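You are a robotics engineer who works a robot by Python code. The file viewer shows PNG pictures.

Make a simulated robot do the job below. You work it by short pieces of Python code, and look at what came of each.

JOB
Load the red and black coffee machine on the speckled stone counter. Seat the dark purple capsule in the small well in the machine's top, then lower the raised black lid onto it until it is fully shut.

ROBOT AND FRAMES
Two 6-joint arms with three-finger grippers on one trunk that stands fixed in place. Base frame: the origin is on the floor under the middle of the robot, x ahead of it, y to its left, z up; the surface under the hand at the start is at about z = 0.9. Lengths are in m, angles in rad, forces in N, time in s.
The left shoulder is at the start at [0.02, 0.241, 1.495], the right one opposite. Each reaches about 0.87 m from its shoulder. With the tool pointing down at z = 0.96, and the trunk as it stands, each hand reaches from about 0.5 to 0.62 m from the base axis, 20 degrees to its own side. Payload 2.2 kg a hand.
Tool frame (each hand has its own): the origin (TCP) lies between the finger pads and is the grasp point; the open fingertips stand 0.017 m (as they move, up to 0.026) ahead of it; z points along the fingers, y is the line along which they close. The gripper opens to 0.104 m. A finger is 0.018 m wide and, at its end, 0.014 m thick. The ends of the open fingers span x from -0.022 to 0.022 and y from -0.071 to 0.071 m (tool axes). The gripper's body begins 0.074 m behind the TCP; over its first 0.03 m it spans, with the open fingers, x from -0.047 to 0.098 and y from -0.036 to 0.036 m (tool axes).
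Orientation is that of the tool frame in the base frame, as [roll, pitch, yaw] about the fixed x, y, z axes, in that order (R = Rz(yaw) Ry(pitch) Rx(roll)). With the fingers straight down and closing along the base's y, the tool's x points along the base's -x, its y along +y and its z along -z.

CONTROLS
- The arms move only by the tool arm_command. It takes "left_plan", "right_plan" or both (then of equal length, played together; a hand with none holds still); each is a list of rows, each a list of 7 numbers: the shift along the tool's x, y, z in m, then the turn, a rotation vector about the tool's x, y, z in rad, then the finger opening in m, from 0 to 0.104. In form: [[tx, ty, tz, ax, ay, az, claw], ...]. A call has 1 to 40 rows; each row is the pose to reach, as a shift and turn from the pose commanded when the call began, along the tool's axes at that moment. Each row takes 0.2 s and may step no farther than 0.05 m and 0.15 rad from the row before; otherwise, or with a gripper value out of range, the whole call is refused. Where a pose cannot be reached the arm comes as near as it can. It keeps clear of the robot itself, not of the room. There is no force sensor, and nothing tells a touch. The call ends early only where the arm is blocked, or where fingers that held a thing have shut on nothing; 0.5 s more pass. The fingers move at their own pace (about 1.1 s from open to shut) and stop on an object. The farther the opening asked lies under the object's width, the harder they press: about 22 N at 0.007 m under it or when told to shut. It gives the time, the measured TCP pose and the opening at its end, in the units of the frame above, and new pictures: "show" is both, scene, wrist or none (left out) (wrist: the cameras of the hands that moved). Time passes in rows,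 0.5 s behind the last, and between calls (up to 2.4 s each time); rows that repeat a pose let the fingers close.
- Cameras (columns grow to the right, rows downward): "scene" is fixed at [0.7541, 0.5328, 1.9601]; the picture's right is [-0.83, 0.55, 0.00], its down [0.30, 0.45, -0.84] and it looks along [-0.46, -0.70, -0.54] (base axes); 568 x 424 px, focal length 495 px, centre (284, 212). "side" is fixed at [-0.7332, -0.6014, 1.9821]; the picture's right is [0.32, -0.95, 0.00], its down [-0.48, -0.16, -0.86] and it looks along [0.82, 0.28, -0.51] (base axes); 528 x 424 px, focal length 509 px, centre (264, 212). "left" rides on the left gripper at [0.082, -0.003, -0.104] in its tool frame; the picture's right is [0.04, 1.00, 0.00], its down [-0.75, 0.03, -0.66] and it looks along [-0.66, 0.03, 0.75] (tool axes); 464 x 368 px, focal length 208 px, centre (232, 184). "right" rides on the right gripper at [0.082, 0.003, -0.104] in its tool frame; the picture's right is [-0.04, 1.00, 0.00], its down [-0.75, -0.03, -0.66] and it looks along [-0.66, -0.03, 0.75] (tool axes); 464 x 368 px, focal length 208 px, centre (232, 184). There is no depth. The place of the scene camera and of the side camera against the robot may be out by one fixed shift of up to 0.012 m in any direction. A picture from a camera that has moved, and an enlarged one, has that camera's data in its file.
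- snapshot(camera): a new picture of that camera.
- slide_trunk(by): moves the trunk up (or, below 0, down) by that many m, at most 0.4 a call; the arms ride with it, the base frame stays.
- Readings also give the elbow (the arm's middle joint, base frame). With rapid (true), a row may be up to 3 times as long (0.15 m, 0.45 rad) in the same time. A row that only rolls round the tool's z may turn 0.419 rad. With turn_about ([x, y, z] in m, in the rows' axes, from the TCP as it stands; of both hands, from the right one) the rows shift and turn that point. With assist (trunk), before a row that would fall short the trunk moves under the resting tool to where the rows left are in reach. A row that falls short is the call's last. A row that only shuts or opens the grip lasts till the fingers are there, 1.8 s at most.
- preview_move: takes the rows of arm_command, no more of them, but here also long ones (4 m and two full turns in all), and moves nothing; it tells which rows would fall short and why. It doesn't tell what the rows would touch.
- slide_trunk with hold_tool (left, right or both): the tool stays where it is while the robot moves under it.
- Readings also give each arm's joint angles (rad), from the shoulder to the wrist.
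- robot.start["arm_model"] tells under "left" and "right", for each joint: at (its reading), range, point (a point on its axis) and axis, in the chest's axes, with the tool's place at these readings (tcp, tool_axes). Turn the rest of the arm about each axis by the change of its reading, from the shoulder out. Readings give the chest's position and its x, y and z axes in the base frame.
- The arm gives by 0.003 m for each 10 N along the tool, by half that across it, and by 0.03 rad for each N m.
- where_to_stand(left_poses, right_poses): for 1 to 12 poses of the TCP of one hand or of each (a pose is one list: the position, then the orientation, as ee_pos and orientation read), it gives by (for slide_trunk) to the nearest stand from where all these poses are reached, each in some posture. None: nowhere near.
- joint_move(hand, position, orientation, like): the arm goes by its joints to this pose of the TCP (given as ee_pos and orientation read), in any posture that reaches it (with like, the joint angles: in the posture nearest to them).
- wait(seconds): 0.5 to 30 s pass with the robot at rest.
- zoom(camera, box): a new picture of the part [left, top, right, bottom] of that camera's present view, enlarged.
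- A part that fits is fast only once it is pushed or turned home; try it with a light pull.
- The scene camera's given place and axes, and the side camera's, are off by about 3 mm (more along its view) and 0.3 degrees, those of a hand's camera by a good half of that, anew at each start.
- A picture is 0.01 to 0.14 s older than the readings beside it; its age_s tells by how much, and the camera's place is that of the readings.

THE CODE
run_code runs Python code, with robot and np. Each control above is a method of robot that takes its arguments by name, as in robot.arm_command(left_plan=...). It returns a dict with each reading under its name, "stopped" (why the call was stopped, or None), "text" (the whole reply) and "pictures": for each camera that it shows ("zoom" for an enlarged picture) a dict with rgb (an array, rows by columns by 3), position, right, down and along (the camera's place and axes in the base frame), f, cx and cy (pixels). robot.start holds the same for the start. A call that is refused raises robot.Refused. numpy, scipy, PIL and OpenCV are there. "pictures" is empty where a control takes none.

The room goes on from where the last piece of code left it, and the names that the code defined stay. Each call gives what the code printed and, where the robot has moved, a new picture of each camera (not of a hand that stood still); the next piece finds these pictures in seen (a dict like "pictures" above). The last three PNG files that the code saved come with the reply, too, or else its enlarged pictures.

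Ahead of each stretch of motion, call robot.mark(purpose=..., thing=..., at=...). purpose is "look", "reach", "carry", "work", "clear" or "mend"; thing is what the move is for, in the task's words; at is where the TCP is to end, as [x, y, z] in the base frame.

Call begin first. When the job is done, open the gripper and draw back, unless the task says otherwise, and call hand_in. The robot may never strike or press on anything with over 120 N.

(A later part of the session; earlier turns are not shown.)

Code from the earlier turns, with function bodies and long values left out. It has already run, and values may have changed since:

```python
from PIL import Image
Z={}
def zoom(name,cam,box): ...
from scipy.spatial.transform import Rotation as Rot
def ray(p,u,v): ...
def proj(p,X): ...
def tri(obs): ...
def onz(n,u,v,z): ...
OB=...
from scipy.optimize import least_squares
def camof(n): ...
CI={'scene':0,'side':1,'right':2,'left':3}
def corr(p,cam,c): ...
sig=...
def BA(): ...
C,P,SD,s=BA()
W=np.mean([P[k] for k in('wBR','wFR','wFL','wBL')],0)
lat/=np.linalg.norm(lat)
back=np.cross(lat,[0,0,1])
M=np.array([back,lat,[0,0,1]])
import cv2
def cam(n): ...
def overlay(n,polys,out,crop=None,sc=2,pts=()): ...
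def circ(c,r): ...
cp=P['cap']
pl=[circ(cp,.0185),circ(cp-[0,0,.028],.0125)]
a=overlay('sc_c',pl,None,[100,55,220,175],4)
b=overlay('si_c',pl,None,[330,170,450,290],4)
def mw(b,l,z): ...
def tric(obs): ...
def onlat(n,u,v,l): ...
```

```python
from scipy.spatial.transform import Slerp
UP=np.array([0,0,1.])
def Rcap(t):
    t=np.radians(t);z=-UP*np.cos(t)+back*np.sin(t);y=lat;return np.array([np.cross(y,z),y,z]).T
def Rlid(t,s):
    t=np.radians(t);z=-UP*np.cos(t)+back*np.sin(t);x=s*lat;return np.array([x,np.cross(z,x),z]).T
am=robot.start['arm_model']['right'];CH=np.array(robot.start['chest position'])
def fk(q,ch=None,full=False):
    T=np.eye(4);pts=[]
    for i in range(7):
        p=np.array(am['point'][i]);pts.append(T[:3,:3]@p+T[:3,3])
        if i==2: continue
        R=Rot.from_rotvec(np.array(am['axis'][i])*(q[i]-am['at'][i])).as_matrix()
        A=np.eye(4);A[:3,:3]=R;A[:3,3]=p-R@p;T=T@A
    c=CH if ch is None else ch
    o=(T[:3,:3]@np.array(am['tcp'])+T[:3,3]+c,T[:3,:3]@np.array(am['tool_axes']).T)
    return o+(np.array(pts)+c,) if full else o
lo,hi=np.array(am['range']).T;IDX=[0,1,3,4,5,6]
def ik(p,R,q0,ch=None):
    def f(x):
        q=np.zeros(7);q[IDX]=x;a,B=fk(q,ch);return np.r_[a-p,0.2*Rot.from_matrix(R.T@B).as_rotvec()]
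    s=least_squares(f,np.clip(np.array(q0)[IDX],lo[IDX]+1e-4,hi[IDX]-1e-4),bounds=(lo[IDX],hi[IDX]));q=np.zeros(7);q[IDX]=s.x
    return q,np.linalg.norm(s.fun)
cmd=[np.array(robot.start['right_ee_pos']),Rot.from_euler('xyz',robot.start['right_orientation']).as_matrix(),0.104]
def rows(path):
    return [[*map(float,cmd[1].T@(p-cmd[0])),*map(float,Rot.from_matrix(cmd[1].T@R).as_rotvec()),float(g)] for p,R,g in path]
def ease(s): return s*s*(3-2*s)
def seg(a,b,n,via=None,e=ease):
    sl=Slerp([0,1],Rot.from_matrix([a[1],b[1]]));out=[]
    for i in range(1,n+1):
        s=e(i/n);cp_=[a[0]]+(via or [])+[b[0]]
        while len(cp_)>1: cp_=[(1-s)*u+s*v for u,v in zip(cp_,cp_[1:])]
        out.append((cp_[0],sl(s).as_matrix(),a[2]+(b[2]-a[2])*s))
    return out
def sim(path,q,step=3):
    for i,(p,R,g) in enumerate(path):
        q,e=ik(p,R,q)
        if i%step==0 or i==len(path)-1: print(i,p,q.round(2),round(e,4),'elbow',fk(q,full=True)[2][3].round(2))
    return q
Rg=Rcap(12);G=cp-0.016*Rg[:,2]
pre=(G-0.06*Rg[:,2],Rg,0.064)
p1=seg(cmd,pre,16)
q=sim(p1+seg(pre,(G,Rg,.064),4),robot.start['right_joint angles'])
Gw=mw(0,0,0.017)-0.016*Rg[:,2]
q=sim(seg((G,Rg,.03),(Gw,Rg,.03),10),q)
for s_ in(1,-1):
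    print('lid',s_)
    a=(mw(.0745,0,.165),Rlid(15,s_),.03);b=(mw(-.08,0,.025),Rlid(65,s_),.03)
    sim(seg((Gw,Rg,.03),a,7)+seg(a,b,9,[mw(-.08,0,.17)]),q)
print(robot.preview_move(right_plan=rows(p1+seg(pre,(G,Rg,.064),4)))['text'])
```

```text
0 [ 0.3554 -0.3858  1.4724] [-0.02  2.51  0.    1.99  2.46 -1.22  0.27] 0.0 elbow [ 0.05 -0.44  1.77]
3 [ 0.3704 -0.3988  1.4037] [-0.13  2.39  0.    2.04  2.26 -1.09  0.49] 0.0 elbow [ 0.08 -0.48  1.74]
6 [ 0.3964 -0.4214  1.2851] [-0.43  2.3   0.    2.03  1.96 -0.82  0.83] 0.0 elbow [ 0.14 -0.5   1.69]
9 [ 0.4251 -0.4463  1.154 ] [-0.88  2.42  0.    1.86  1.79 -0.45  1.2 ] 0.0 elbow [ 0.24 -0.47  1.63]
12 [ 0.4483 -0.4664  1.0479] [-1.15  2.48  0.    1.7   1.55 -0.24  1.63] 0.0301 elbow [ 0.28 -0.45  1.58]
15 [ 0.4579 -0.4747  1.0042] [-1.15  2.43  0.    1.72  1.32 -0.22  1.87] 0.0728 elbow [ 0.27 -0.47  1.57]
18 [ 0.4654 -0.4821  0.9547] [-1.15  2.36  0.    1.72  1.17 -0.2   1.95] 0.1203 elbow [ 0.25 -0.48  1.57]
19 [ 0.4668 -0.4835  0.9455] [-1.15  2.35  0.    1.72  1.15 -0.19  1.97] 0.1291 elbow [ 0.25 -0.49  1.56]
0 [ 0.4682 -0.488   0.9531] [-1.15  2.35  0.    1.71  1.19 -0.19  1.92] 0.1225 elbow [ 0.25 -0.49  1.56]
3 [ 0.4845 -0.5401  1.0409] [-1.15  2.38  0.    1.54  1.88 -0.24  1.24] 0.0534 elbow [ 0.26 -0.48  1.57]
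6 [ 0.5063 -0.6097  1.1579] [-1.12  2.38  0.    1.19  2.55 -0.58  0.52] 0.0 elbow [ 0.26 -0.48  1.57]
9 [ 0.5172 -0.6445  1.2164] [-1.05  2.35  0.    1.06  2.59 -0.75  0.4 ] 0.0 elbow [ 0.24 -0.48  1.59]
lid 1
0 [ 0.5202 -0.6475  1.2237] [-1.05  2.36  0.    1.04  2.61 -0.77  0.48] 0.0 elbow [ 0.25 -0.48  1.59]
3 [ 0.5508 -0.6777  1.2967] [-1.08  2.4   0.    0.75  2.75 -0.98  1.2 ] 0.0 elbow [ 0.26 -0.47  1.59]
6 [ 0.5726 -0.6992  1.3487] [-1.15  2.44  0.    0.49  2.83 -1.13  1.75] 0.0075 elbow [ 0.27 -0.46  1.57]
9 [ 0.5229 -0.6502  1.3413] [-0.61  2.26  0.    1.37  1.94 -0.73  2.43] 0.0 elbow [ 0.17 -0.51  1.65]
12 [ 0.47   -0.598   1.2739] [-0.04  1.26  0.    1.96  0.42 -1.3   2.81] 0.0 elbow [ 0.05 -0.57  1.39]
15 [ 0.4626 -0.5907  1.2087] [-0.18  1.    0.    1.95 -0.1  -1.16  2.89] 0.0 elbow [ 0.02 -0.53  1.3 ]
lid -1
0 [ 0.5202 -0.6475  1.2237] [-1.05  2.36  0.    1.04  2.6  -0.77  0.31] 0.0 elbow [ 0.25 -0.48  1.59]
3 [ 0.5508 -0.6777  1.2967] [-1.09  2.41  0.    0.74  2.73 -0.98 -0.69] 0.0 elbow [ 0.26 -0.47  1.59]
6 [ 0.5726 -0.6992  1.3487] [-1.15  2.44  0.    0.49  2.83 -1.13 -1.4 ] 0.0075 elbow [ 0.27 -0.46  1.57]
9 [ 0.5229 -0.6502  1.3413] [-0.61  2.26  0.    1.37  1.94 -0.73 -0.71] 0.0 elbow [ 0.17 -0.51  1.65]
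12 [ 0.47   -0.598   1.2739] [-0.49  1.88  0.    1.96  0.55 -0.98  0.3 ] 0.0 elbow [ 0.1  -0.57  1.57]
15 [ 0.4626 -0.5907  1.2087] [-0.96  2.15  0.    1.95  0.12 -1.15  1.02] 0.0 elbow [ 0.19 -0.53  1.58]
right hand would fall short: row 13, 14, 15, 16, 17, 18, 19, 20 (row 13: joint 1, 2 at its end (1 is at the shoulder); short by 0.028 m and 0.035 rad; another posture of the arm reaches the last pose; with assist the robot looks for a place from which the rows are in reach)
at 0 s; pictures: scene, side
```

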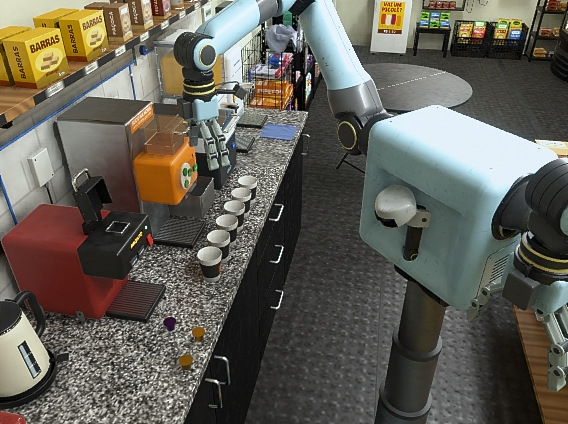

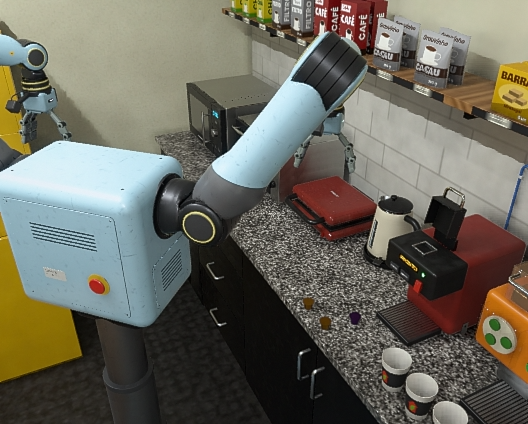

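```python
def cond(q,ch=None):
    p0,R0=fk(q,ch);J=[]
    for i in IDX:
        d=np.array(q,float);d[i]+=1e-4;p,R=fk(d,ch);J.append(np.r_[(p-p0),0.25*Rot.from_matrix(R@R0.T).as_rotvec()]/1e-4)
    return np.linalg.svd(np.array(J))[1][-1]
def sim2(path,q,ch,name):
    em=0;cm=9;dq=0;mg=9
    for p,R,g in path:
        q2,e=ik(p,R,q,ch);dq=max(dq,np.abs(q2-np.array(q)).max());q=q2;em=max(em,e);cm=min(cm,cond(q,ch));mg=min(mg,np.minimum(q-lo,hi-q)[IDX].min())
    print('  %-8s'%name,q.round(2),'err %.4f sv %.3f dq %.2f margin %.2f'%(em,cm,dq,mg),'elbow',fk(q,ch,True)[2][3].round(2))
    return q
H=np.array([.059,.026]);RB=0.133
def bar(a): a=np.radians(a);return mw(H[0]+RB*np.sin(a),0,H[1]+RB*np.cos(a))
def arc(t0,t1,s_,n=14,a0=6.7,a1=-92,off=.014):
    out=[]
    for i in range(n+1):
        s=i/n;R=Rlid(t0+(t1-t0)*s,s_);out.append((bar(a0+(a1-a0)*s)-off*R[:,2],R,.01))
    return out
for dz in(-.15,-.2,-.25,-.3,-.35):
    print(dz);ch=CH+[0,0,dz]
    c0=(cmd[0]+[0,0,dz],cmd[1],.104)
    q=sim2(seg(c0,pre,12)+seg(pre,(G,Rg,.064),4),robot.start['right_joint angles'],ch,'cap')
    q=sim2(seg((G,Rg,.03),(Gw,Rg,.03),14,[G+[0,0,.33],Gw+[0,0,.05]-.08*back]),q,ch,'well')
    for s_ in(1,-1):
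        A=arc(22,55,s_)
        q1=sim2(seg((Gw,Rg,.03),A[0],12,[mw(-.1,0,.2),mw(.03,0,.25)]),q,ch,'bar%d'%s_)
        sim2(A,q1,ch,'shut%d'%s_)
```

```text
-0.15
  cap      [-1.14  2.53  0.    1.6   1.96 -0.31  1.32] err 0.0000 sv 0.030 dq 0.14 margin 0.01 elbow [ 0.29 -0.44  1.43]
  well     [-0.74  2.36  0.    1.05  2.47 -1.05  0.44] err 0.0000 sv 0.032 dq 0.16 margin 0.06 elbow [ 0.21 -0.48  1.5 ]
  bar1     [-1.06  2.5   0.    0.18  2.79 -1.41  1.7 ] err 0.0026 sv 0.000 dq 0.24 margin 0.06 elbow [ 0.27 -0.45  1.45]
  shut1    [-0.03  1.57  0.    2.07  0.62 -1.34  2.99] err 0.0060 sv 0.000 dq 0.50 margin 0.01 elbow [ 0.05 -0.59  1.34]
  bar-1    [-1.06  2.5   0.    0.18  2.79 -1.41 -1.44] err 0.0026 sv 0.000 dq 0.28 margin 0.06 elbow [ 0.27 -0.45  1.45]
  shut-1   [-0.03  1.57  0.    2.07  0.62 -1.34 -0.15] err 0.0060 sv 0.000 dq 0.50 margin 0.07 elbow [ 0.05 -0.59  1.34]
-0.2
  cap      [-0.98  2.47  0.    1.68  1.94 -0.41  1.29] err 0.0000 sv 0.039 dq 0.13 margin 0.06 elbow [ 0.26 -0.45  1.42]
  well     [-0.69  2.39  0.    0.99  2.49 -1.16  0.41] err 0.0000 sv 0.042 dq 0.15 margin 0.10 elbow [ 0.2  -0.48  1.47]
  bar1     [-0.98  2.52  0.    0.18  2.74 -1.43  1.7 ] err 0.0144 sv 0.000 dq 0.37 margin 0.03 elbow [ 0.27 -0.44  1.42]
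  shut1    [ 0.13  1.57  0.    2.06  0.71 -1.41  2.87] err 0.0144 sv 0.000 dq 0.39 margin 0.05 elbow [ 0.05 -0.59  1.3 ]
  bar-1    [-0.98  2.52  0.    0.18  2.74 -1.43 -1.44] err 0.0145 sv 0.000 dq 0.35 margin 0.01 elbow [ 0.27 -0.44  1.42]
  shut-1   [ 0.13  1.57  0.    2.06  0.71 -1.41 -0.27] err 0.0144 sv 0.000 dq 0.39 margin 0.05 elbow [ 0.05 -0.59  1.3 ]
-0.25
  cap      [-0.83  2.43  0.    1.73  1.96 -0.53  1.24] err 0.0000 sv 0.050 dq 0.12 margin 0.06 elbow [ 0.23 -0.47  1.4 ]
  well     [-0.67  2.43  0.    0.88  2.52 -1.28  0.36] err 0.0000 sv 0.052 dq 0.13 margin 0.14 elbow [ 0.2  -0.47  1.43]
  bar1     [-0.91  2.54  0.    0.18  2.7  -1.45  1.7 ] err 0.0286 sv 0.000 dq 0.28 margin 0.00 elbow [ 0.26 -0.44  1.39]
  shut1    [ 0.16  1.74  0.    2.04  0.87 -1.35  2.89] err 0.0284 sv 0.000 dq 0.34 margin 0.02 elbow [ 0.04 -0.58  1.31]
  bar-1    [-0.91  2.54  0.    0.18  2.7  -1.45 -1.44] err 0.0287 sv 0.000 dq 0.28 margin 0.00 elbow [ 0.26 -0.44  1.39]
  shut-1   [ 0.17  1.74  0.    2.04  0.87 -1.35 -0.25] err 0.0284 sv 0.000 dq 0.34 margin 0.02 elbow [ 0.04 -0.58  1.31]
-0.3
  cap      [-0.69  2.41  0.    1.76  1.99 -0.65  1.18] err 0.0000 sv 0.059 dq 0.11 margin 0.05 elbow [ 0.2  -0.47  1.37]
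  well     [-0.68  2.48  0.    0.72  2.58 -1.41  0.3 ] err 0.0000 sv 0.047 dq 0.12 margin 0.08 elbow [ 0.21 -0.45  1.38]
  bar1     [-0.84  2.56  0.    0.18  2.66 -1.46  1.7 ] err 0.0453 sv 0.000 dq 0.18 margin 0.00 elbow [ 0.25 -0.43  1.36]
  shut1    [ 0.14  1.97  0.    1.99  1.07 -1.22  2.92] err 0.0444 sv 0.000 dq 0.31 margin 0.00 elbow [ 0.03 -0.56  1.33]
  bar-1    [-0.84  2.56  0.    0.18  2.66 -1.46 -1.44] err 0.0457 sv 0.000 dq 0.25 margin 0.00 elbow [ 0.25 -0.43  1.36]
  shut-1   [ 0.14  1.97  0.    1.99  1.07 -1.22 -0.22] err 0.0444 sv 0.000 dq 0.31 margin 0.00 elbow [ 0.03 -0.56  1.33]
-0.35
  cap      [-0.56  2.4   0.    1.77  2.05 -0.76  1.12] err 0.0000 sv 0.067 dq 0.10 margin 0.05 elbow [ 0.18 -0.47  1.34]
  well     [-0.8   2.53  0.    0.4   2.67 -1.61  0.2 ] err 0.0000 sv 0.021 dq 0.14 margin 0.02 elbow [ 0.24 -0.44  1.32]
  bar1     [-0.75  2.57  0.    0.2   2.65 -1.44  1.69] err 0.0655 sv 0.002 dq 0.17 margin 0.00 elbow [ 0.24 -0.43  1.33]
  shut1    [ 0.14  2.15  0.    1.91  1.25 -1.13  2.88] err 0.0629 sv 0.002 dq 0.22 margin 0.00 elbow [ 0.02 -0.53  1.33]
  bar-1    [-0.75  2.57  0.    0.2   2.65 -1.44 -1.45] err 0.0675 sv 0.002 dq 0.23 margin 0.00 elbow [ 0.24 -0.43  1.33]
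  shut-1   [ 0.14  2.15  0.    1.91  1.25 -1.13 -0.27] err 0.0629 sv 0.002 dq 0.22 margin 0.00 elbow [ 0.02 -0.53  1.33]
at 0 s; pictures: none, as the robot has not moved
```

```python
q_start=np.array(robot.start['right_joint angles'])
for dz in(-.18,-.21,-.24):
    print(dz);ch=CH+[0,0,dz]
    c0=(cmd[0]+[0,0,dz],cmd[1],.104)
    q=sim2(seg(c0,pre,12)+seg(pre,(G,Rg,.064),4),q_start,ch,'cap')
    q=sim2(seg((G,Rg,.03),(Gw,Rg,.03),14,[G+[0,0,.33],Gw+[0,0,.05]-.08*back]),q,ch,'well')
    for t0,t1 in((36,46),(40,48)):
        A=arc(t0,t1,-1)
        q1=sim2(seg((Gw,Rg,.03),A[0],12,[mw(-.07,0,.15),mw(.0,0,.24)]),q,ch,'bar%d'%t0)
        sim2(A,q1,ch,'shut%d'%t1)
print('elbow down')
for dz in (0,-.1):
    ch=CH+[0,0,dz]
    q,e=ik(pre[0],pre[1],[0.3,.6,0,1.3,-.5,-.8,2],ch);print(q,e)
    for s in np.linspace(0,1,7): print('   ',fk(q_start+(q-q_start)*s,ch)[0])
    q=sim2(seg(pre,(G,Rg,.064),4),q,ch,'cap')
    q=sim2(seg((G,Rg,.03),(Gw,Rg,.03),14,[G+[0,0,.33],Gw+[0,0,.05]-.08*back]),q,ch,'well')
    for t0,t1 in((25,65),(30,60)):
        A=arc(t0,t1,-1)
        q1=sim2(seg((Gw,Rg,.03),A[0],12,[mw(-.07,0,.15),mw(.0,0,.24)]),q,ch,'bar%d'%t0)
        sim2(A,q1,ch,'shut%d'%t1)
print(Rlid(40,-1).T@M.T)
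```

```text
-0.18
  cap      [-1.04  2.49  0.    1.65  1.94 -0.37  1.3 ] err 0.0000 sv 0.035 dq 0.13 margin 0.06 elbow [ 0.27 -0.45  1.43]
  well     [-0.71  2.38  0.    1.02  2.48 -1.11  0.42] err 0.0000 sv 0.038 dq 0.15 margin 0.09 elbow [ 0.2  -0.48  1.48]
  bar36    [-0.61  2.44  0.    0.89  2.33 -0.95 -1.12] err 0.0000 sv 0.052 dq 0.22 margin 0.09 elbow [ 0.19 -0.46  1.51]
  shut46   [ 0.01  1.75  0.    1.99  0.96 -1.26 -0.23] err 0.0000 sv 0.021 dq 0.14 margin 0.12 elbow [ 0.05 -0.58  1.38]
  bar40    [-0.54  2.42  0.    1.01  2.18 -0.86 -1.01] err 0.0000 sv 0.055 dq 0.21 margin 0.10 elbow [ 0.18 -0.47  1.52]
  shut48   [ 0.07  1.66  0.    2.01  0.88 -1.33 -0.26] err 0.0000 sv 0.009 dq 0.12 margin 0.15 elbow [ 0.05 -0.58  1.35]
-0.21
  cap      [-0.95  2.46  0.    1.69  1.94 -0.44  1.28] err 0.0000 sv 0.042 dq 0.13 margin 0.06 elbow [ 0.25 -0.46  1.41]
  well     [-0.68  2.4   0.    0.97  2.49 -1.18  0.4 ] err 0.0000 sv 0.044 dq 0.14 margin 0.11 elbow [ 0.2  -0.47  1.46]
  bar36    [-0.62  2.47  0.    0.79  2.39 -1.02 -1.19] err 0.0000 sv 0.048 dq 0.23 margin 0.05 elbow [ 0.2  -0.45  1.49]
  shut46   [ 0.03  1.85  0.    1.97  1.06 -1.23 -0.24] err 0.0000 sv 0.032 dq 0.16 margin 0.09 elbow [ 0.05 -0.57  1.38]
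  bar40    [-0.54  2.45  0.    0.92  2.26 -0.92 -1.08] err 0.0000 sv 0.053 dq 0.21 margin 0.06 elbow [ 0.18 -0.46  1.49]
  shut48   [ 0.06  1.79  0.    1.99  0.99 -1.27 -0.24] err 0.0000 sv 0.025 dq 0.13 margin 0.11 elbow [ 0.05 -0.58  1.36]
-0.24
  cap      [-0.86  2.44  0.    1.72  1.95 -0.51  1.25] err 0.0000 sv 0.048 dq 0.12 margin 0.06 elbow [ 0.24 -0.46  1.4 ]
  well     [-0.67  2.42  0.    0.91  2.52 -1.25  0.37] err 0.0000 sv 0.050 dq 0.13 margin 0.14 elbow [ 0.2  -0.47  1.44]
  bar36    [-0.66  2.51  0.    0.65  2.47 -1.11 -1.26] err 0.0000 sv 0.039 dq 0.23 margin 0.02 elbow [ 0.21 -0.45  1.45]
  shut46   [ 0.05  1.94  0.    1.94  1.16 -1.19 -0.26] err 0.0000 sv 0.039 dq 0.19 margin 0.06 elbow [ 0.04 -0.56  1.38]
  bar40    [-0.56  2.48  0.    0.82  2.33 -0.99 -1.15] err 0.0000 sv 0.049 dq 0.22 margin 0.03 elbow [ 0.19 -0.45  1.47]
  shut48   [ 0.07  1.9   0.    1.97  1.09 -1.22 -0.24] err 0.0000 sv 0.038 dq 0.14 margin 0.08 elbow [ 0.04 -0.57  1.37]
elbow down
[ 0.2051  0.5117  0.      1.4478  0.3652 -1.5106  0.7158] 1.4397803494883455e-13
    [ 0.3539 -0.3863  1.4778]
    [ 0.3855 -0.4665  1.4493]
    [ 0.413  -0.5363  1.3922]
    [ 0.4341 -0.5827  1.3083]
    [ 0.4482 -0.5927  1.2052]
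    [ 0.4558 -0.5571  1.0975]
    [ 0.4579 -0.4747  1.0042]
  cap      [ 0.26  0.45  0.    1.21  0.31 -1.33  0.64] err 0.0000 sv 0.112 dq 0.09 margin 0.52 elbow [ 0.13 -0.39  1.2 ]
  well     [ 0.75  0.79  0.    1.06  0.5  -1.73  0.38] err 0.0000 sv 0.073 dq 0.13 margin 0.10 elbow [ 0.21 -0.48  1.34]
  bar25    [ 1.14  0.75  0.    0.86  0.23 -1.66 -1.36] err 0.0000 sv 0.062 dq 0.25 margin 0.01 elbow [ 0.26 -0.48  1.42]
  shut65   [-0.2   1.01  0.    1.97 -0.1  -1.18 -0.23] err 0.0000 sv 0.032 dq 0.21 margin 0.30 elbow [ 0.01 -0.53  1.31]
  bar30    [ 1.02  0.78  0.    1.01  0.29 -1.63 -1.3 ] err 0.0000 sv 0.072 dq 0.24 margin 0.03 elbow [ 0.24 -0.48  1.39]
  shut60   [-0.17  1.06  0.    1.97  0.04 -1.21 -0.26] err 0.0000 sv 0.033 dq 0.16 margin 0.35 elbow [ 0.02 -0.54  1.32]
[ 0.2526  0.6274  0.      1.6644  0.4865 -1.7553  0.7966] 2.247422058989642e-09
    [ 0.3539 -0.3863  1.3778]
    [ 0.3694 -0.4565  1.3482]
    [ 0.388  -0.514   1.2974]
    [ 0.4078 -0.5504  1.2296]
    [ 0.4272 -0.5586  1.1516]
    [ 0.4444 -0.5337  1.0726]
    [ 0.4579 -0.4747  1.0042]
  cap      [ 0.25  0.56  0.    1.5   0.41 -1.6   0.72] err 0.0000 sv 0.100 dq 0.06 margin 0.28 elbow [ 0.12 -0.42  1.12]
  well     [ 0.95  0.8   0.    1.08  0.43 -1.93  0.34] err 0.0176 sv 0.066 dq 0.13 margin 0.00 elbow [ 0.23 -0.49  1.28]
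  bar25    [ 1.45  0.7   0.    0.7   0.04 -1.74 -1.46] err 0.0327 sv 0.048 dq 0.32 margin 0.00 elbow [ 0.28 -0.46  1.39]
  shut65   [-0.3   1.57  0.    2.11  0.23 -1.26  0.14] err 0.0061 sv 0.000 dq 0.27 margin 0.13 elbow [ 0.05 -0.59  1.38]
  bar30    [ 1.32  0.73  0.    0.89  0.11 -1.74 -1.41] err 0.0302 sv 0.064 dq 0.29 margin 0.00 elbow [ 0.27 -0.47  1.36]
  shut60   [-0.24  1.57  0.    2.09  0.37 -1.25  0.05] err 0.0049 sv 0.000 dq 0.21 margin 0.16 elbow [ 0.05 -0.59  1.39]
[[-0.     -1.      0.    ]
 [-0.766   0.     -0.6428]
 [ 0.6428 -0.     -0.766 ]]
at 0 s; pictures: none, as the robot has not moved
```

```python
def pose(r): return np.array(r['right_ee_pos']),Rot.from_euler('xyz',r['right_orientation']).as_matrix()
def rep(r):
    p,R=pose(r)
    print('t',r['t'],'stopped',r['stopped'],'pos',p,'err',p-cmd[0],'roterr',Rot.from_matrix(R@cmd[1].T).as_rotvec(),'open',r['right_opening'],'q',r['right_joint angles'],'chest',r['chest position'])
def go(path,**kw):
    global last
    r=robot.arm_command(right_plan=rows(path),**kw);last=r
    cmd[:]=[np.array(path[-1][0]),np.array(path[-1][1]),path[-1][2]]
    rep(r)
    if r['stopped']: print(r['text'])
    return r
robot.mark(purpose='reach',thing='dark purple capsule',at=[float(a) for a in G])
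r=robot.slide_trunk(by=-0.21);print(r['text'])
cmd[0],cmd[1]=pose(r)
pre=(G-0.05*Rg[:,2],Rg,0.062)
path=seg(cmd,pre,11,[pre[0]-0.12*Rg[:,2]])
pv=robot.preview_move(right_plan=rows(path));print(pv['text'])
if 'fall short' not in pv['text']: go(path)
```

```text
t: 3.1
left_ee_pos: [0.2658, 0.3314, 1.2664]
left_orientation: [3.141, -0.001, 3.14]
left_opening: 0.1041
left_joint angles: [0.309, 2.501, 0.0, 2.318, -0.649, 1.246, -2.7]
left_elbow: [-0.0212, 0.4449, 1.5558]
right_ee_pos: [0.3557, -0.386, 1.2684]
right_orientation: [-3.141, 0.0, -3.141]
right_opening: 0.1041
right_joint angles: [0.044, 2.492, 0.0, 2.0, 2.45, -1.25, 0.269]
right_elbow: [0.053, -0.4485, 1.5596]
trunk travel left (down, up): [-0.477, 0.265]
chest position: [0.0077, 0.0005, 1.2845]
chest axes: [[0.9997, 0.0, -0.0261], [0.0, 1.0, -0.0002], [0.0261, 0.0002, 0.9997]]
every row is in reach
t 5.8 stopped None pos [ 0.4591 -0.4748  0.9949] err [-0.0003  0.0014  0.0005] roterr [-0.0001  0.0007  0.0009] open 0.0621 q [-0.742, 2.396, 0.0, 1.806, 1.854, -0.567, 1.328] chest [0.0079, 0.0003, 1.2844]
at 6 s; pictures: scene, right, left, side
```

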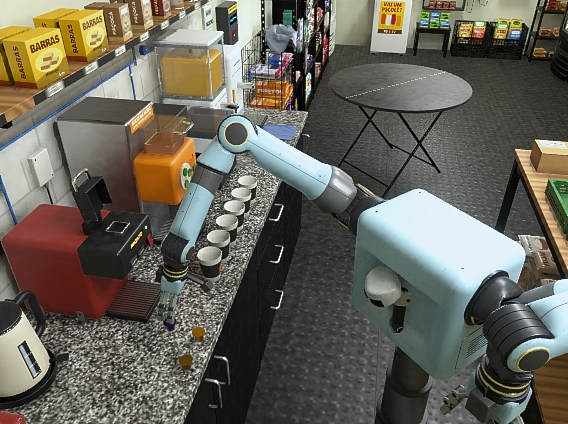

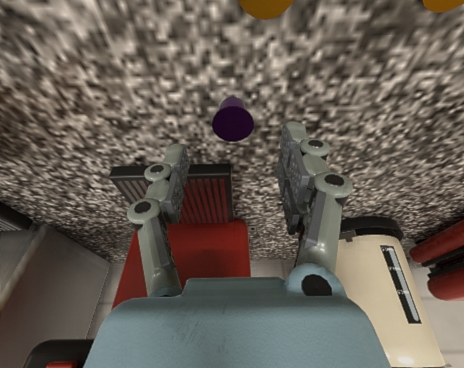

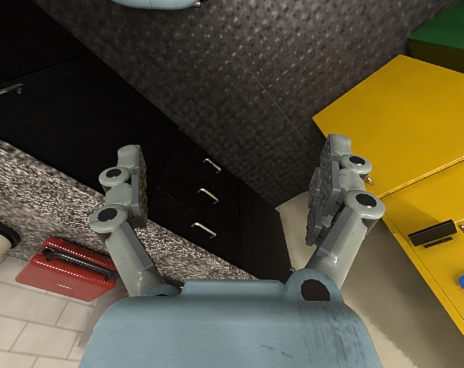

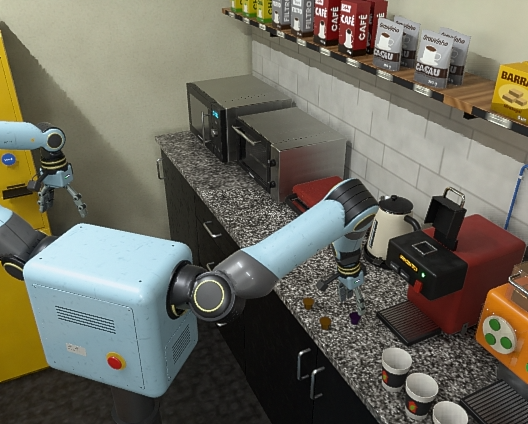

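```python
zoom('r_c2','right',[193,85,273,149]);zoom('sc_c2','scene',[125,272,220,343]);zoom('si_c2','side',[310,262,398,333])
pm,Rm=pose(last)
def pads(p,R,g,tip=.025):
    out=[]
    for x0,x1,y in((-.009,.009,-g/2),(.004,.022,g/2),(-.022,-.004,g/2)):
        out.append([p+R@np.array(v) for v in([x0,y,tip],[x1,y,tip],[x1,y,tip-.025],[x0,y,tip-.025],[x0,y,tip])])
    return out
pl=[circ(cp,.0185),circ(cp-[0,0,.0275],.0115)]
overlay('r_c2',pl,'o1.png');overlay('sc_c2',pl+pads(pm,Rm,.062),'o2.png');overlay('si_c2',pl+pads(pm,Rm,.062),'o3.png');
```

```text
r_c2 (368, 464, 3) {'position': array([ 0.3891, -0.4006,  1.0791]), 'right': array([0.7313, 0.682 , 0.0067]), 'down': array([ 0.4067, -0.4438,  0.7985]), 'along': array([ 0.5475, -0.5812, -0.602 ]), 'f': 1194.9, 'cx': 226.2, 'cy': 569.2, 'age_s': 0.03}
sc_c2 (424, 568, 3) {'position': array([0.7541, 0.5328, 1.9601]), 'right': array([-0.8327,  0.5537,  0.    ]), 'down': array([ 0.3013,  0.4531, -0.839 ]), 'along': array([-0.4646, -0.6986, -0.5442]), 'f': 2956.1, 'cx': 949.9, 'cy': -358.3, 'age_s': 0.046}
si_c2 (424, 528, 3) {'position': array([-0.7332, -0.6014,  1.9821]), 'right': array([ 0.3244, -0.9459,  0.    ]), 'down': array([-0.4792, -0.1643, -0.8622]), 'along': array([ 0.8156,  0.2797, -0.5066]), 'f': 3039.3, 'cx': -273.5, 'cy': -298.6, 'age_s': 0.041}
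at 6 s; pictures: o1.png, o2.png, o3.png
```

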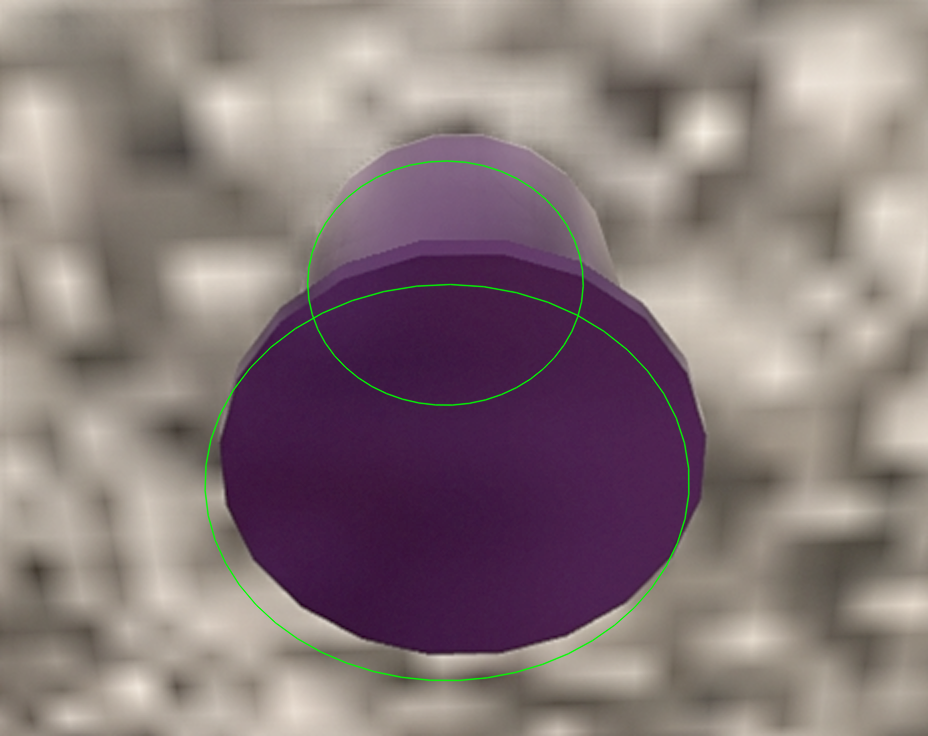

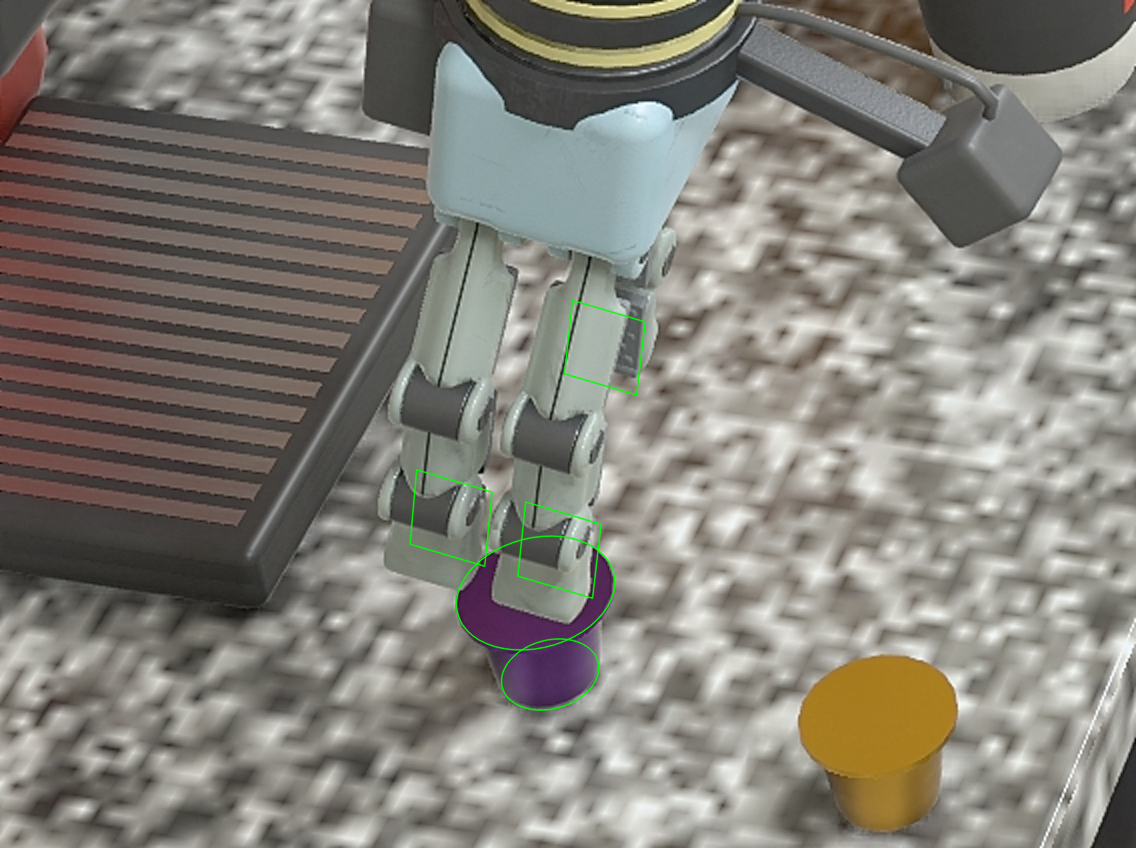

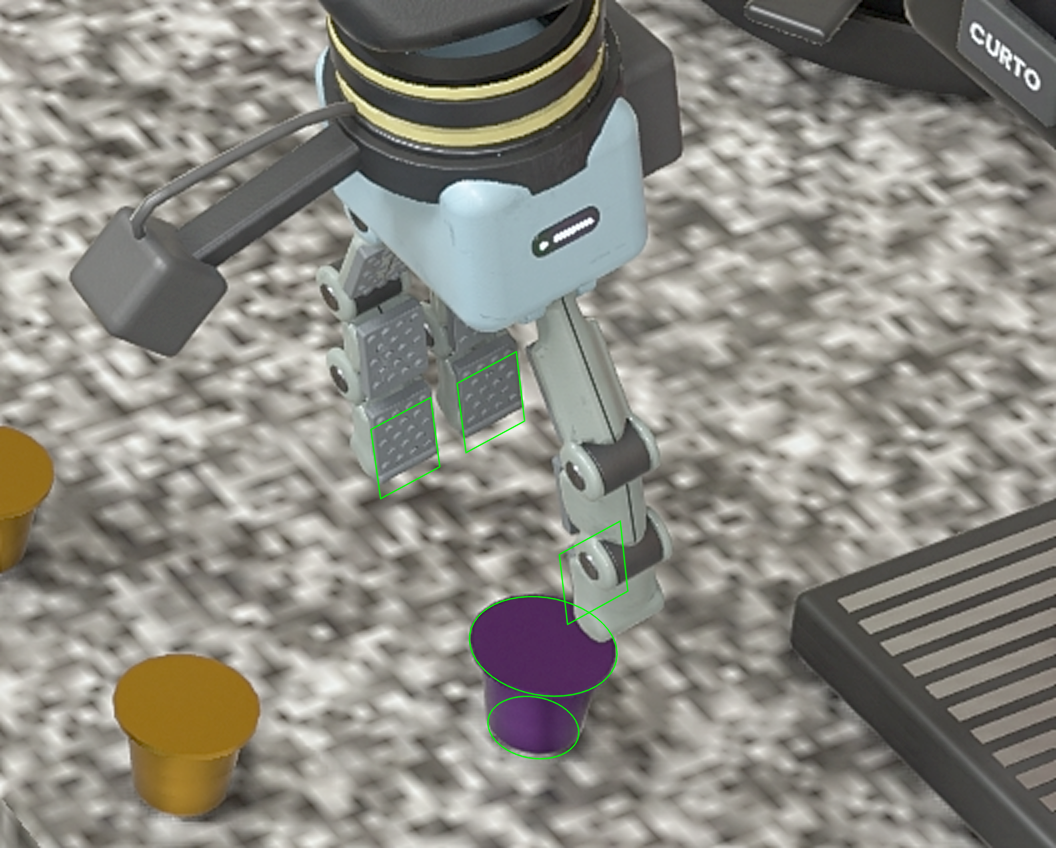

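```python
zoom('r_f3','right',[110,130,230,225]);zoom('r_f4','right',[250,110,370,205]);
overlay('r_f3',[],'o1.png');overlay('r_f4',[],'o2.png');overlay('si_c2',[],'o3.png',[140,110,360,340],4);
```

```text
r_f3 (368, 464, 3) {'position': array([ 0.3891, -0.4006,  1.0791]), 'right': array([0.7313, 0.682 , 0.0067]), 'down': array([ 0.4067, -0.4438,  0.7985]), 'along': array([ 0.5475, -0.5812, -0.602 ]), 'f': 803.5, 'cx': 471.7, 'cy': 209.1, 'age_s': 0.03}
r_f4 (368, 464, 3) {'position': array([ 0.3891, -0.4006,  1.0791]), 'right': array([0.7313, 0.682 , 0.0067]), 'down': array([ 0.4067, -0.4438,  0.7985]), 'along': array([ 0.5475, -0.5812, -0.602 ]), 'f': 803.5, 'cx': -69.6, 'cy': 286.5, 'age_s': 0.03}
at 6 s; pictures: o1.png, o2.png, o3.png
```

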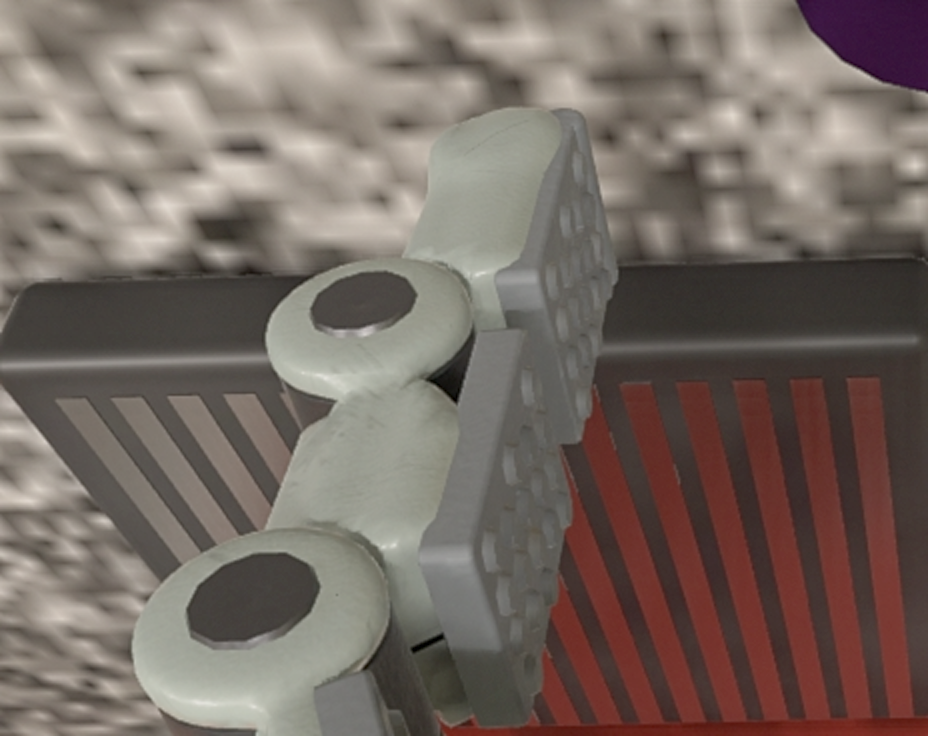

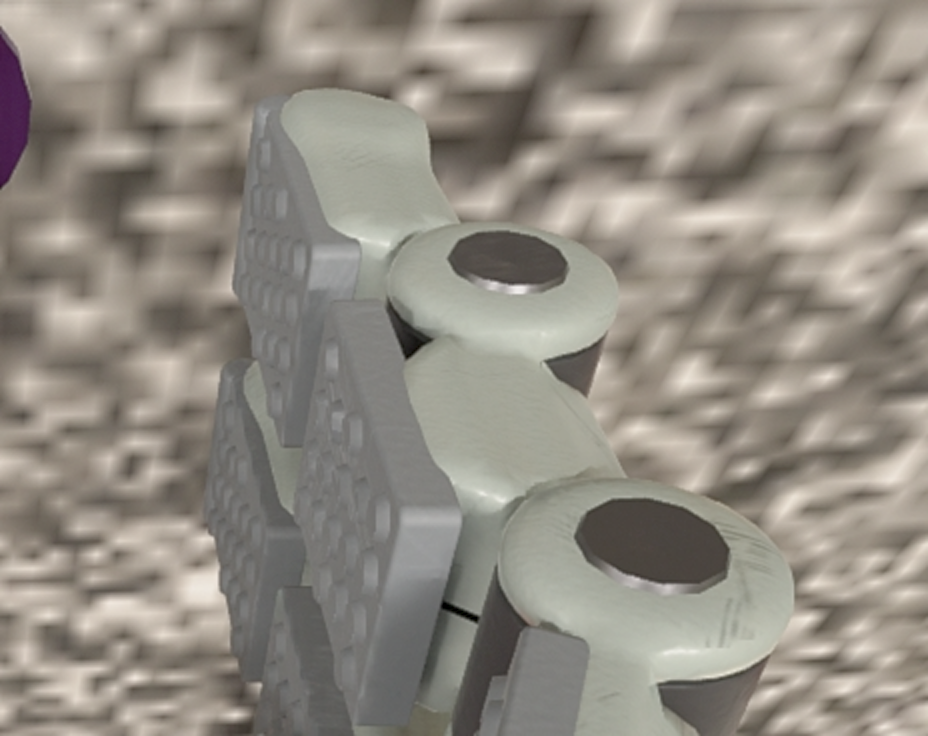

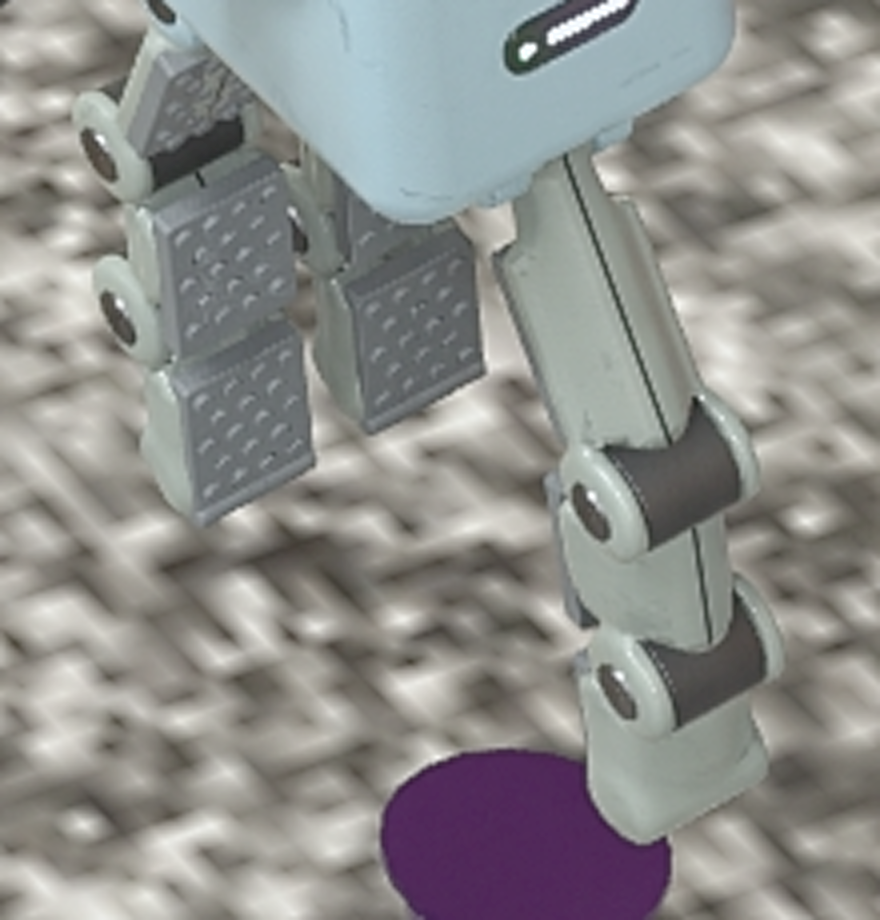

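```python
def s4(u,v): return ('si_c2',140+u/4,110+v/4)
uv=proj(cam('r_c2'),cp)+np.array([(463-447.5)/2,(454.5-482.5)/2]);print(uv)
OB['cap']=OB['cap'][:3]+[('r_c2',*uv)]
OB.update({
'j_t_d':[('r_f3',364/2,301/2),s4(617,690)],
'j_t_p':[('r_f3',253/2,598/2),s4(590,511)],
'j_f_d':[('r_f4',508/2,258/2),s4(117,316),('sc_c2',582/2,548/2)],
'j_f_p':[('r_f4',653/2,542/2),s4(99,156),('sc_c2',597/2,446/2)],
'j_pad1':[('r_f4',257/2,100/2),s4(202,526)],
'j_pad2':[('r_f4',232/2,288/2),s4(316,466)],
'j_pad3':[('r_f4',223/2,366/2),s4(371,434)],
'j_pad4':[('r_f4',205/2,520/2),s4(486,374)],
'j_pad1top':[('r_f4',313/2,250/2),s4(187,390)],
})
C,P,SD,s=BA();print(C.reshape(-1,3),np.sqrt(np.mean(s.fun**2)),np.abs(s.fun).max())
for k in P:
    if k.startswith('j_') or k=='cap': print(k,P[k],SD[k],Rm.T@(P[k]-pm))
p0,R0=pose(robot.start)
for k in('k_rt_d','k_rt_p','k_rf_d'): print(k,R0.T@(P[k]-p0))
print(np.mean([P[k] for k in('wBR','wFR','wFL','wBL')],0))
```

```text
[231.3673 235.2893]
[[-0.      0.0004 -0.0003]
 [-0.0048  0.002   0.0011]
 [ 0.0003 -0.0005  0.0003]
 [-0.0008  0.001   0.001 ]
 [ 0.0001  0.0007  0.002 ]
 [ 0.0004  0.0012  0.0003]
 [ 0.0006 -0.0002  0.0003]
 [-0.      0.0021  0.0004]
 [ 0.0059  0.      0.0007]] 0.2928523178446787 1.202312141216289
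cap [ 0.4707 -0.485   0.9273] [0.0009 0.0013 0.0017] [-0.0011  0.0009  0.0693]
j_t_d [ 0.4214 -0.498   0.9983] [0.001  0.0015 0.0015] [ 0.0097 -0.043  -0.0055]
j_t_p [ 0.4181 -0.4927  1.0277] [0.001  0.0015 0.0014] [ 0.0095 -0.0416 -0.0356]
j_f_d [ 0.4755 -0.4263  0.9944] [0.0012 0.0011 0.0016] [ 0.022   0.0461 -0.0041]
j_f_p [ 0.4693 -0.4226  1.0248] [0.0012 0.0011 0.0014] [ 0.0225  0.0443 -0.0353]
j_pad1 [ 0.4719 -0.4396  0.9669] [0.0019 0.0013 0.0026] [0.021  0.0341 0.0242]
j_pad2 [ 0.4841 -0.4519  0.9708] [0.0019 0.0014 0.0024] [0.0033 0.0339 0.0239]
j_pad3 [ 0.4899 -0.4575  0.9727] [0.0019 0.0014 0.0023] [-0.005   0.0339  0.0238]
j_pad4 [ 0.5023 -0.4698  0.9769] [0.0019 0.0015 0.0021] [-0.023   0.0339  0.0232]
j_pad1top [ 0.4681 -0.4365  0.9907] [0.0021 0.0014 0.0026] [ 0.0208  0.0336 -0.0002]
k_rt_d [ 0.0075 -0.0627 -0.0141]
k_rt_p [ 0.0078 -0.0532 -0.0432]
k_rf_d [ 0.0211  0.064  -0.0147]
[ 0.5212 -0.6465  1.1815]
at 6 s; pictures: none, as the robot has not moved
```

```python
cp=P['cap'];W=np.mean([P[k] for k in('wBR','wFR','wFL','wBL')],0)
G=cmd[0]+Rg@np.array([-0.0003,0,0.0533])
robot.mark(purpose='reach',thing='dark purple capsule',at=[float(a) for a in G])
path=seg(cmd,(G,Rg,.054),5)+[(G,Rg,.031)]
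go(path)
pm,Rm=pose(last)
zoom('r_c3','right',[170,115,300,218]);zoom('sc_c3','scene',[125,280,220,351]);zoom('si_c3','side',[310,270,398,341]);
```

```text
t 7.7 stopped None pos [ 0.4672 -0.4844  0.9403] err [-0.0003 -0.0003 -0.002 ] roterr [-0.0001  0.0035 -0.0005] open 0.0353 q [-0.923, 2.447, 0.0, 1.703, 1.897, -0.44, 1.311] chest [0.0078, 0.0002, 1.2844]
r_c3 (368, 464, 3) {'position': array([ 0.398 , -0.4115,  1.0277]), 'right': array([0.7287, 0.6847, 0.0048]), 'down': array([ 0.4107, -0.4427,  0.7971]), 'along': array([ 0.5479, -0.579 , -0.6038]), 'f': 741.7, 'cx': 221.3, 'cy': 246.5, 'age_s': 0.04}
sc_c3 (424, 568, 3) {'position': array([0.7541, 0.5328, 1.9601]), 'right': array([-0.8327,  0.5537,  0.    ]), 'down': array([ 0.3013,  0.4531, -0.839 ]), 'along': array([-0.4646, -0.6986, -0.5442]), 'f': 2956.1, 'cx': 949.9, 'cy': -406.1, 'age_s': 0.056}
si_c3 (424, 528, 3) {'position': array([-0.7332, -0.6014,  1.9821]), 'right': array([ 0.3244, -0.9459,  0.    ]), 'down': array([-0.4792, -0.1643, -0.8622]), 'along': array([ 0.8156,  0.2797, -0.5066]), 'f': 3039.3, 'cx': -273.5, 'cy': -346.4, 'age_s': 0.051}
at 8 s; pictures: scene, right, side, r_c3.png, sc_c3.png, si_c3.png
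```

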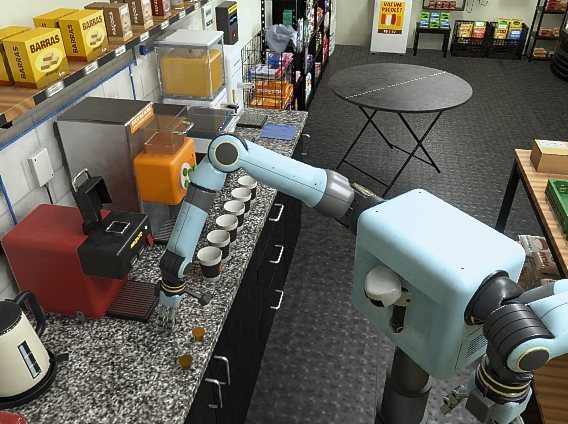

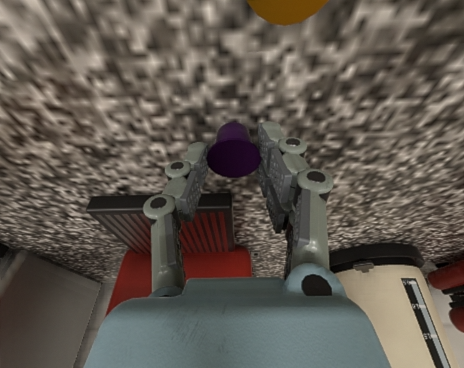

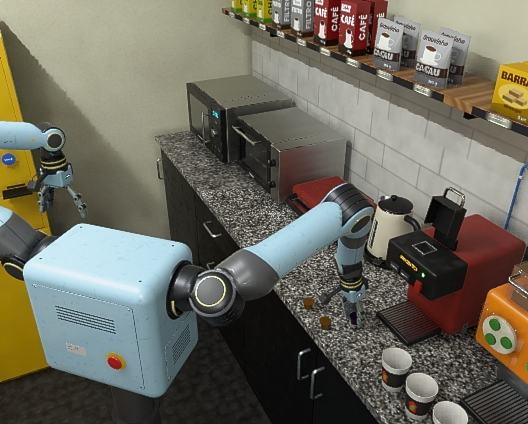

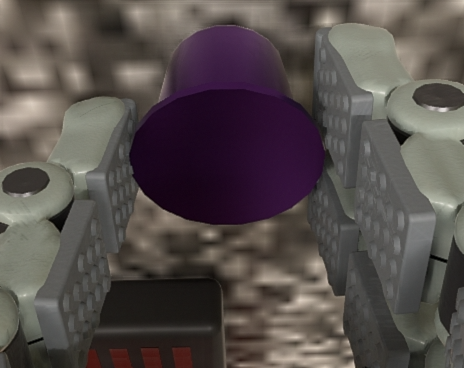

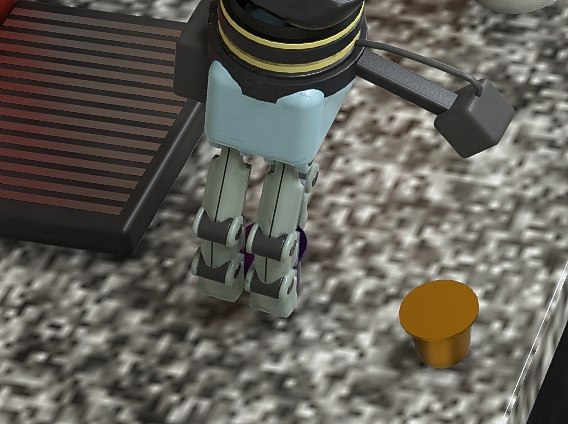

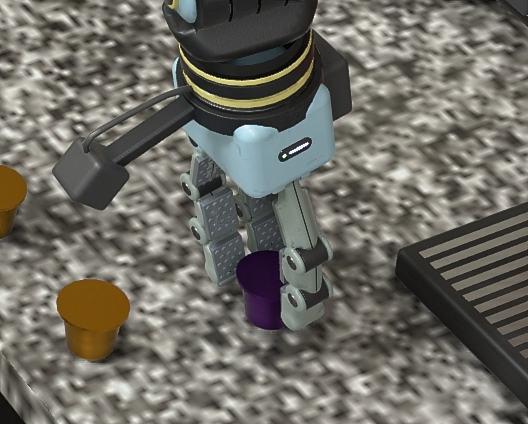

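```python
def circ3(c,ax,r):
    ax=ax/np.linalg.norm(ax);u=np.cross(ax,lat);u/=np.linalg.norm(u);v=np.cross(ax,u);a=np.linspace(0,2*np.pi,200)
    return c+r*(np.outer(np.cos(a),u)+np.outer(np.sin(a),v))
def capmask(n):
    im=np.array(Z[n]['rgb']).astype(float);im=cv2.GaussianBlur(im,(0,0),0.7)
    m=((im[...,2]>1.45*im[...,1]+4)&(im[...,0]>1.3*im[...,1]+2)).astype('uint8')
    k,l,st,_=cv2.connectedComponentsWithStats(m);return (l==1+np.argmax(st[1:,4])).astype('uint8')
def fitcap(n,pm,Rm,x0=(0,0,.014,0,0)):
    m=capmask(n);pts=np.argwhere(m)[:,::-1]+0.5
    a=np.linspace(0,2*np.pi,72,endpoint=False);D=np.c_[np.cos(a),np.sin(a)];h=(pts@D.T).max(0)
    def model(x):
        c=pm+Rm@x[:3];ax=Rm@np.array([x[3],x[4],1]);ax/=np.linalg.norm(ax)
        return [circ3(c,ax,.0184),circ3(c+.0015*ax,ax,.0184),circ3(c+.027*ax,ax,.0115),circ3(c+.024*ax,ax,.012)],c,ax
    def f(x): return (proj(cam(n),np.vstack(model(x)[0]))@D.T).max(0)-h
    s=least_squares(f,np.array(x0,float),loss='soft_l1',x_scale=[.001]*3+[.05]*2);print('fit',s.x,np.std(s.fun))
    return model(s.x)
pl,c,ax=fitcap('r_c3',pm,Rm);print(c,M@ax)
overlay('r_c3',pl,'o1.png');overlay('si_c3',pl+pads(pm,Rm,.038),'o2.png',[180,200,360,350],4);
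```

```text
fit [-0.0031  0.0013  0.0132  0.1942  0.0056] 2.0082212274123474
[ 0.4722 -0.4876  0.928 ] [ 0.0152  0.003  -0.9999]
at 8 s; pictures: o1.png, o2.png
```

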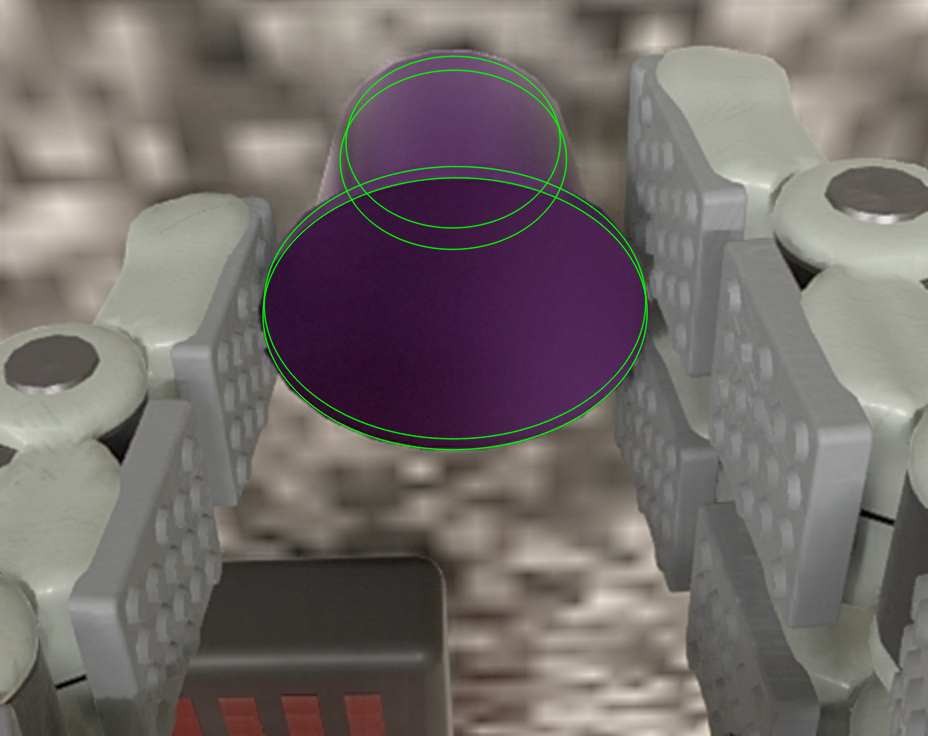

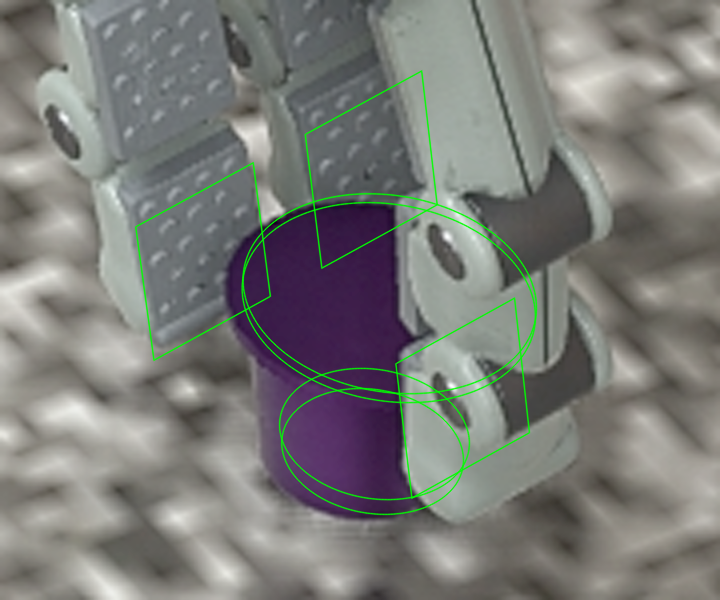

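```python
ct=np.array([-0.001,0.0005,0.0135])
Gw=mw(-0.0005,0,-0.0107+0.0273)-Rg@ct
hov=(Gw+[0,0,.024]-0.002*back,Rg,.031)
path=seg(cmd,hov,14,[cmd[0]+[0,0,.2]-.01*back,mw(-.16,.03,.09),mw(-.04,0,.085)])
for p,R,g in path: print(M@(p-W))
robot.mark(purpose='carry',thing='dark purple capsule',at=[float(a) for a in Gw])
pv=robot.preview_move(right_plan=rows(path));print(pv['text'])
print(max(np.linalg.norm(a[0]-b[0]) for a,b in zip(path,path[1:])))
if 'fall short' not in pv['text']:
    go(path)
    pm,Rm=pose(last)
    zoom('r_c4','right',[170,95,300,198]);zoom('sc_c4','scene',[70,180,165,251]);zoom('si_c4','side',[385,200,473,271]);
```

```text
[-0.1528  0.0778 -0.2276]
[-0.1542  0.077  -0.1962]
[-0.1553  0.0743 -0.151 ]
[-0.1545  0.0685 -0.099 ]
[-0.1494  0.0596 -0.0471]
[-0.1383  0.0481 -0.0015]
[-0.1205  0.0355  0.0336]
[-0.0972  0.0236  0.0563]
[-0.0716  0.0136  0.0673]
[-0.0475  0.0064  0.0692]
[-0.0281  0.0021  0.0655]
[-0.0152  0.0001  0.06  ]
[-0.0084 -0.0004  0.0554]
[-0.0063 -0.0005  0.0536]
every row is in reach
0.05289242559812914
Traceback (most recent call last):
  File "code20", line 11, in <module>
    go(path)
    ~~^^^^^^
  File "code14", line 8, in go
    r=robot.arm_command(right_plan=rows(path),**kw);last=r
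Refused: row 4 steps farther than a row can; nothing moved
at 8 s; pictures: scene, side
```

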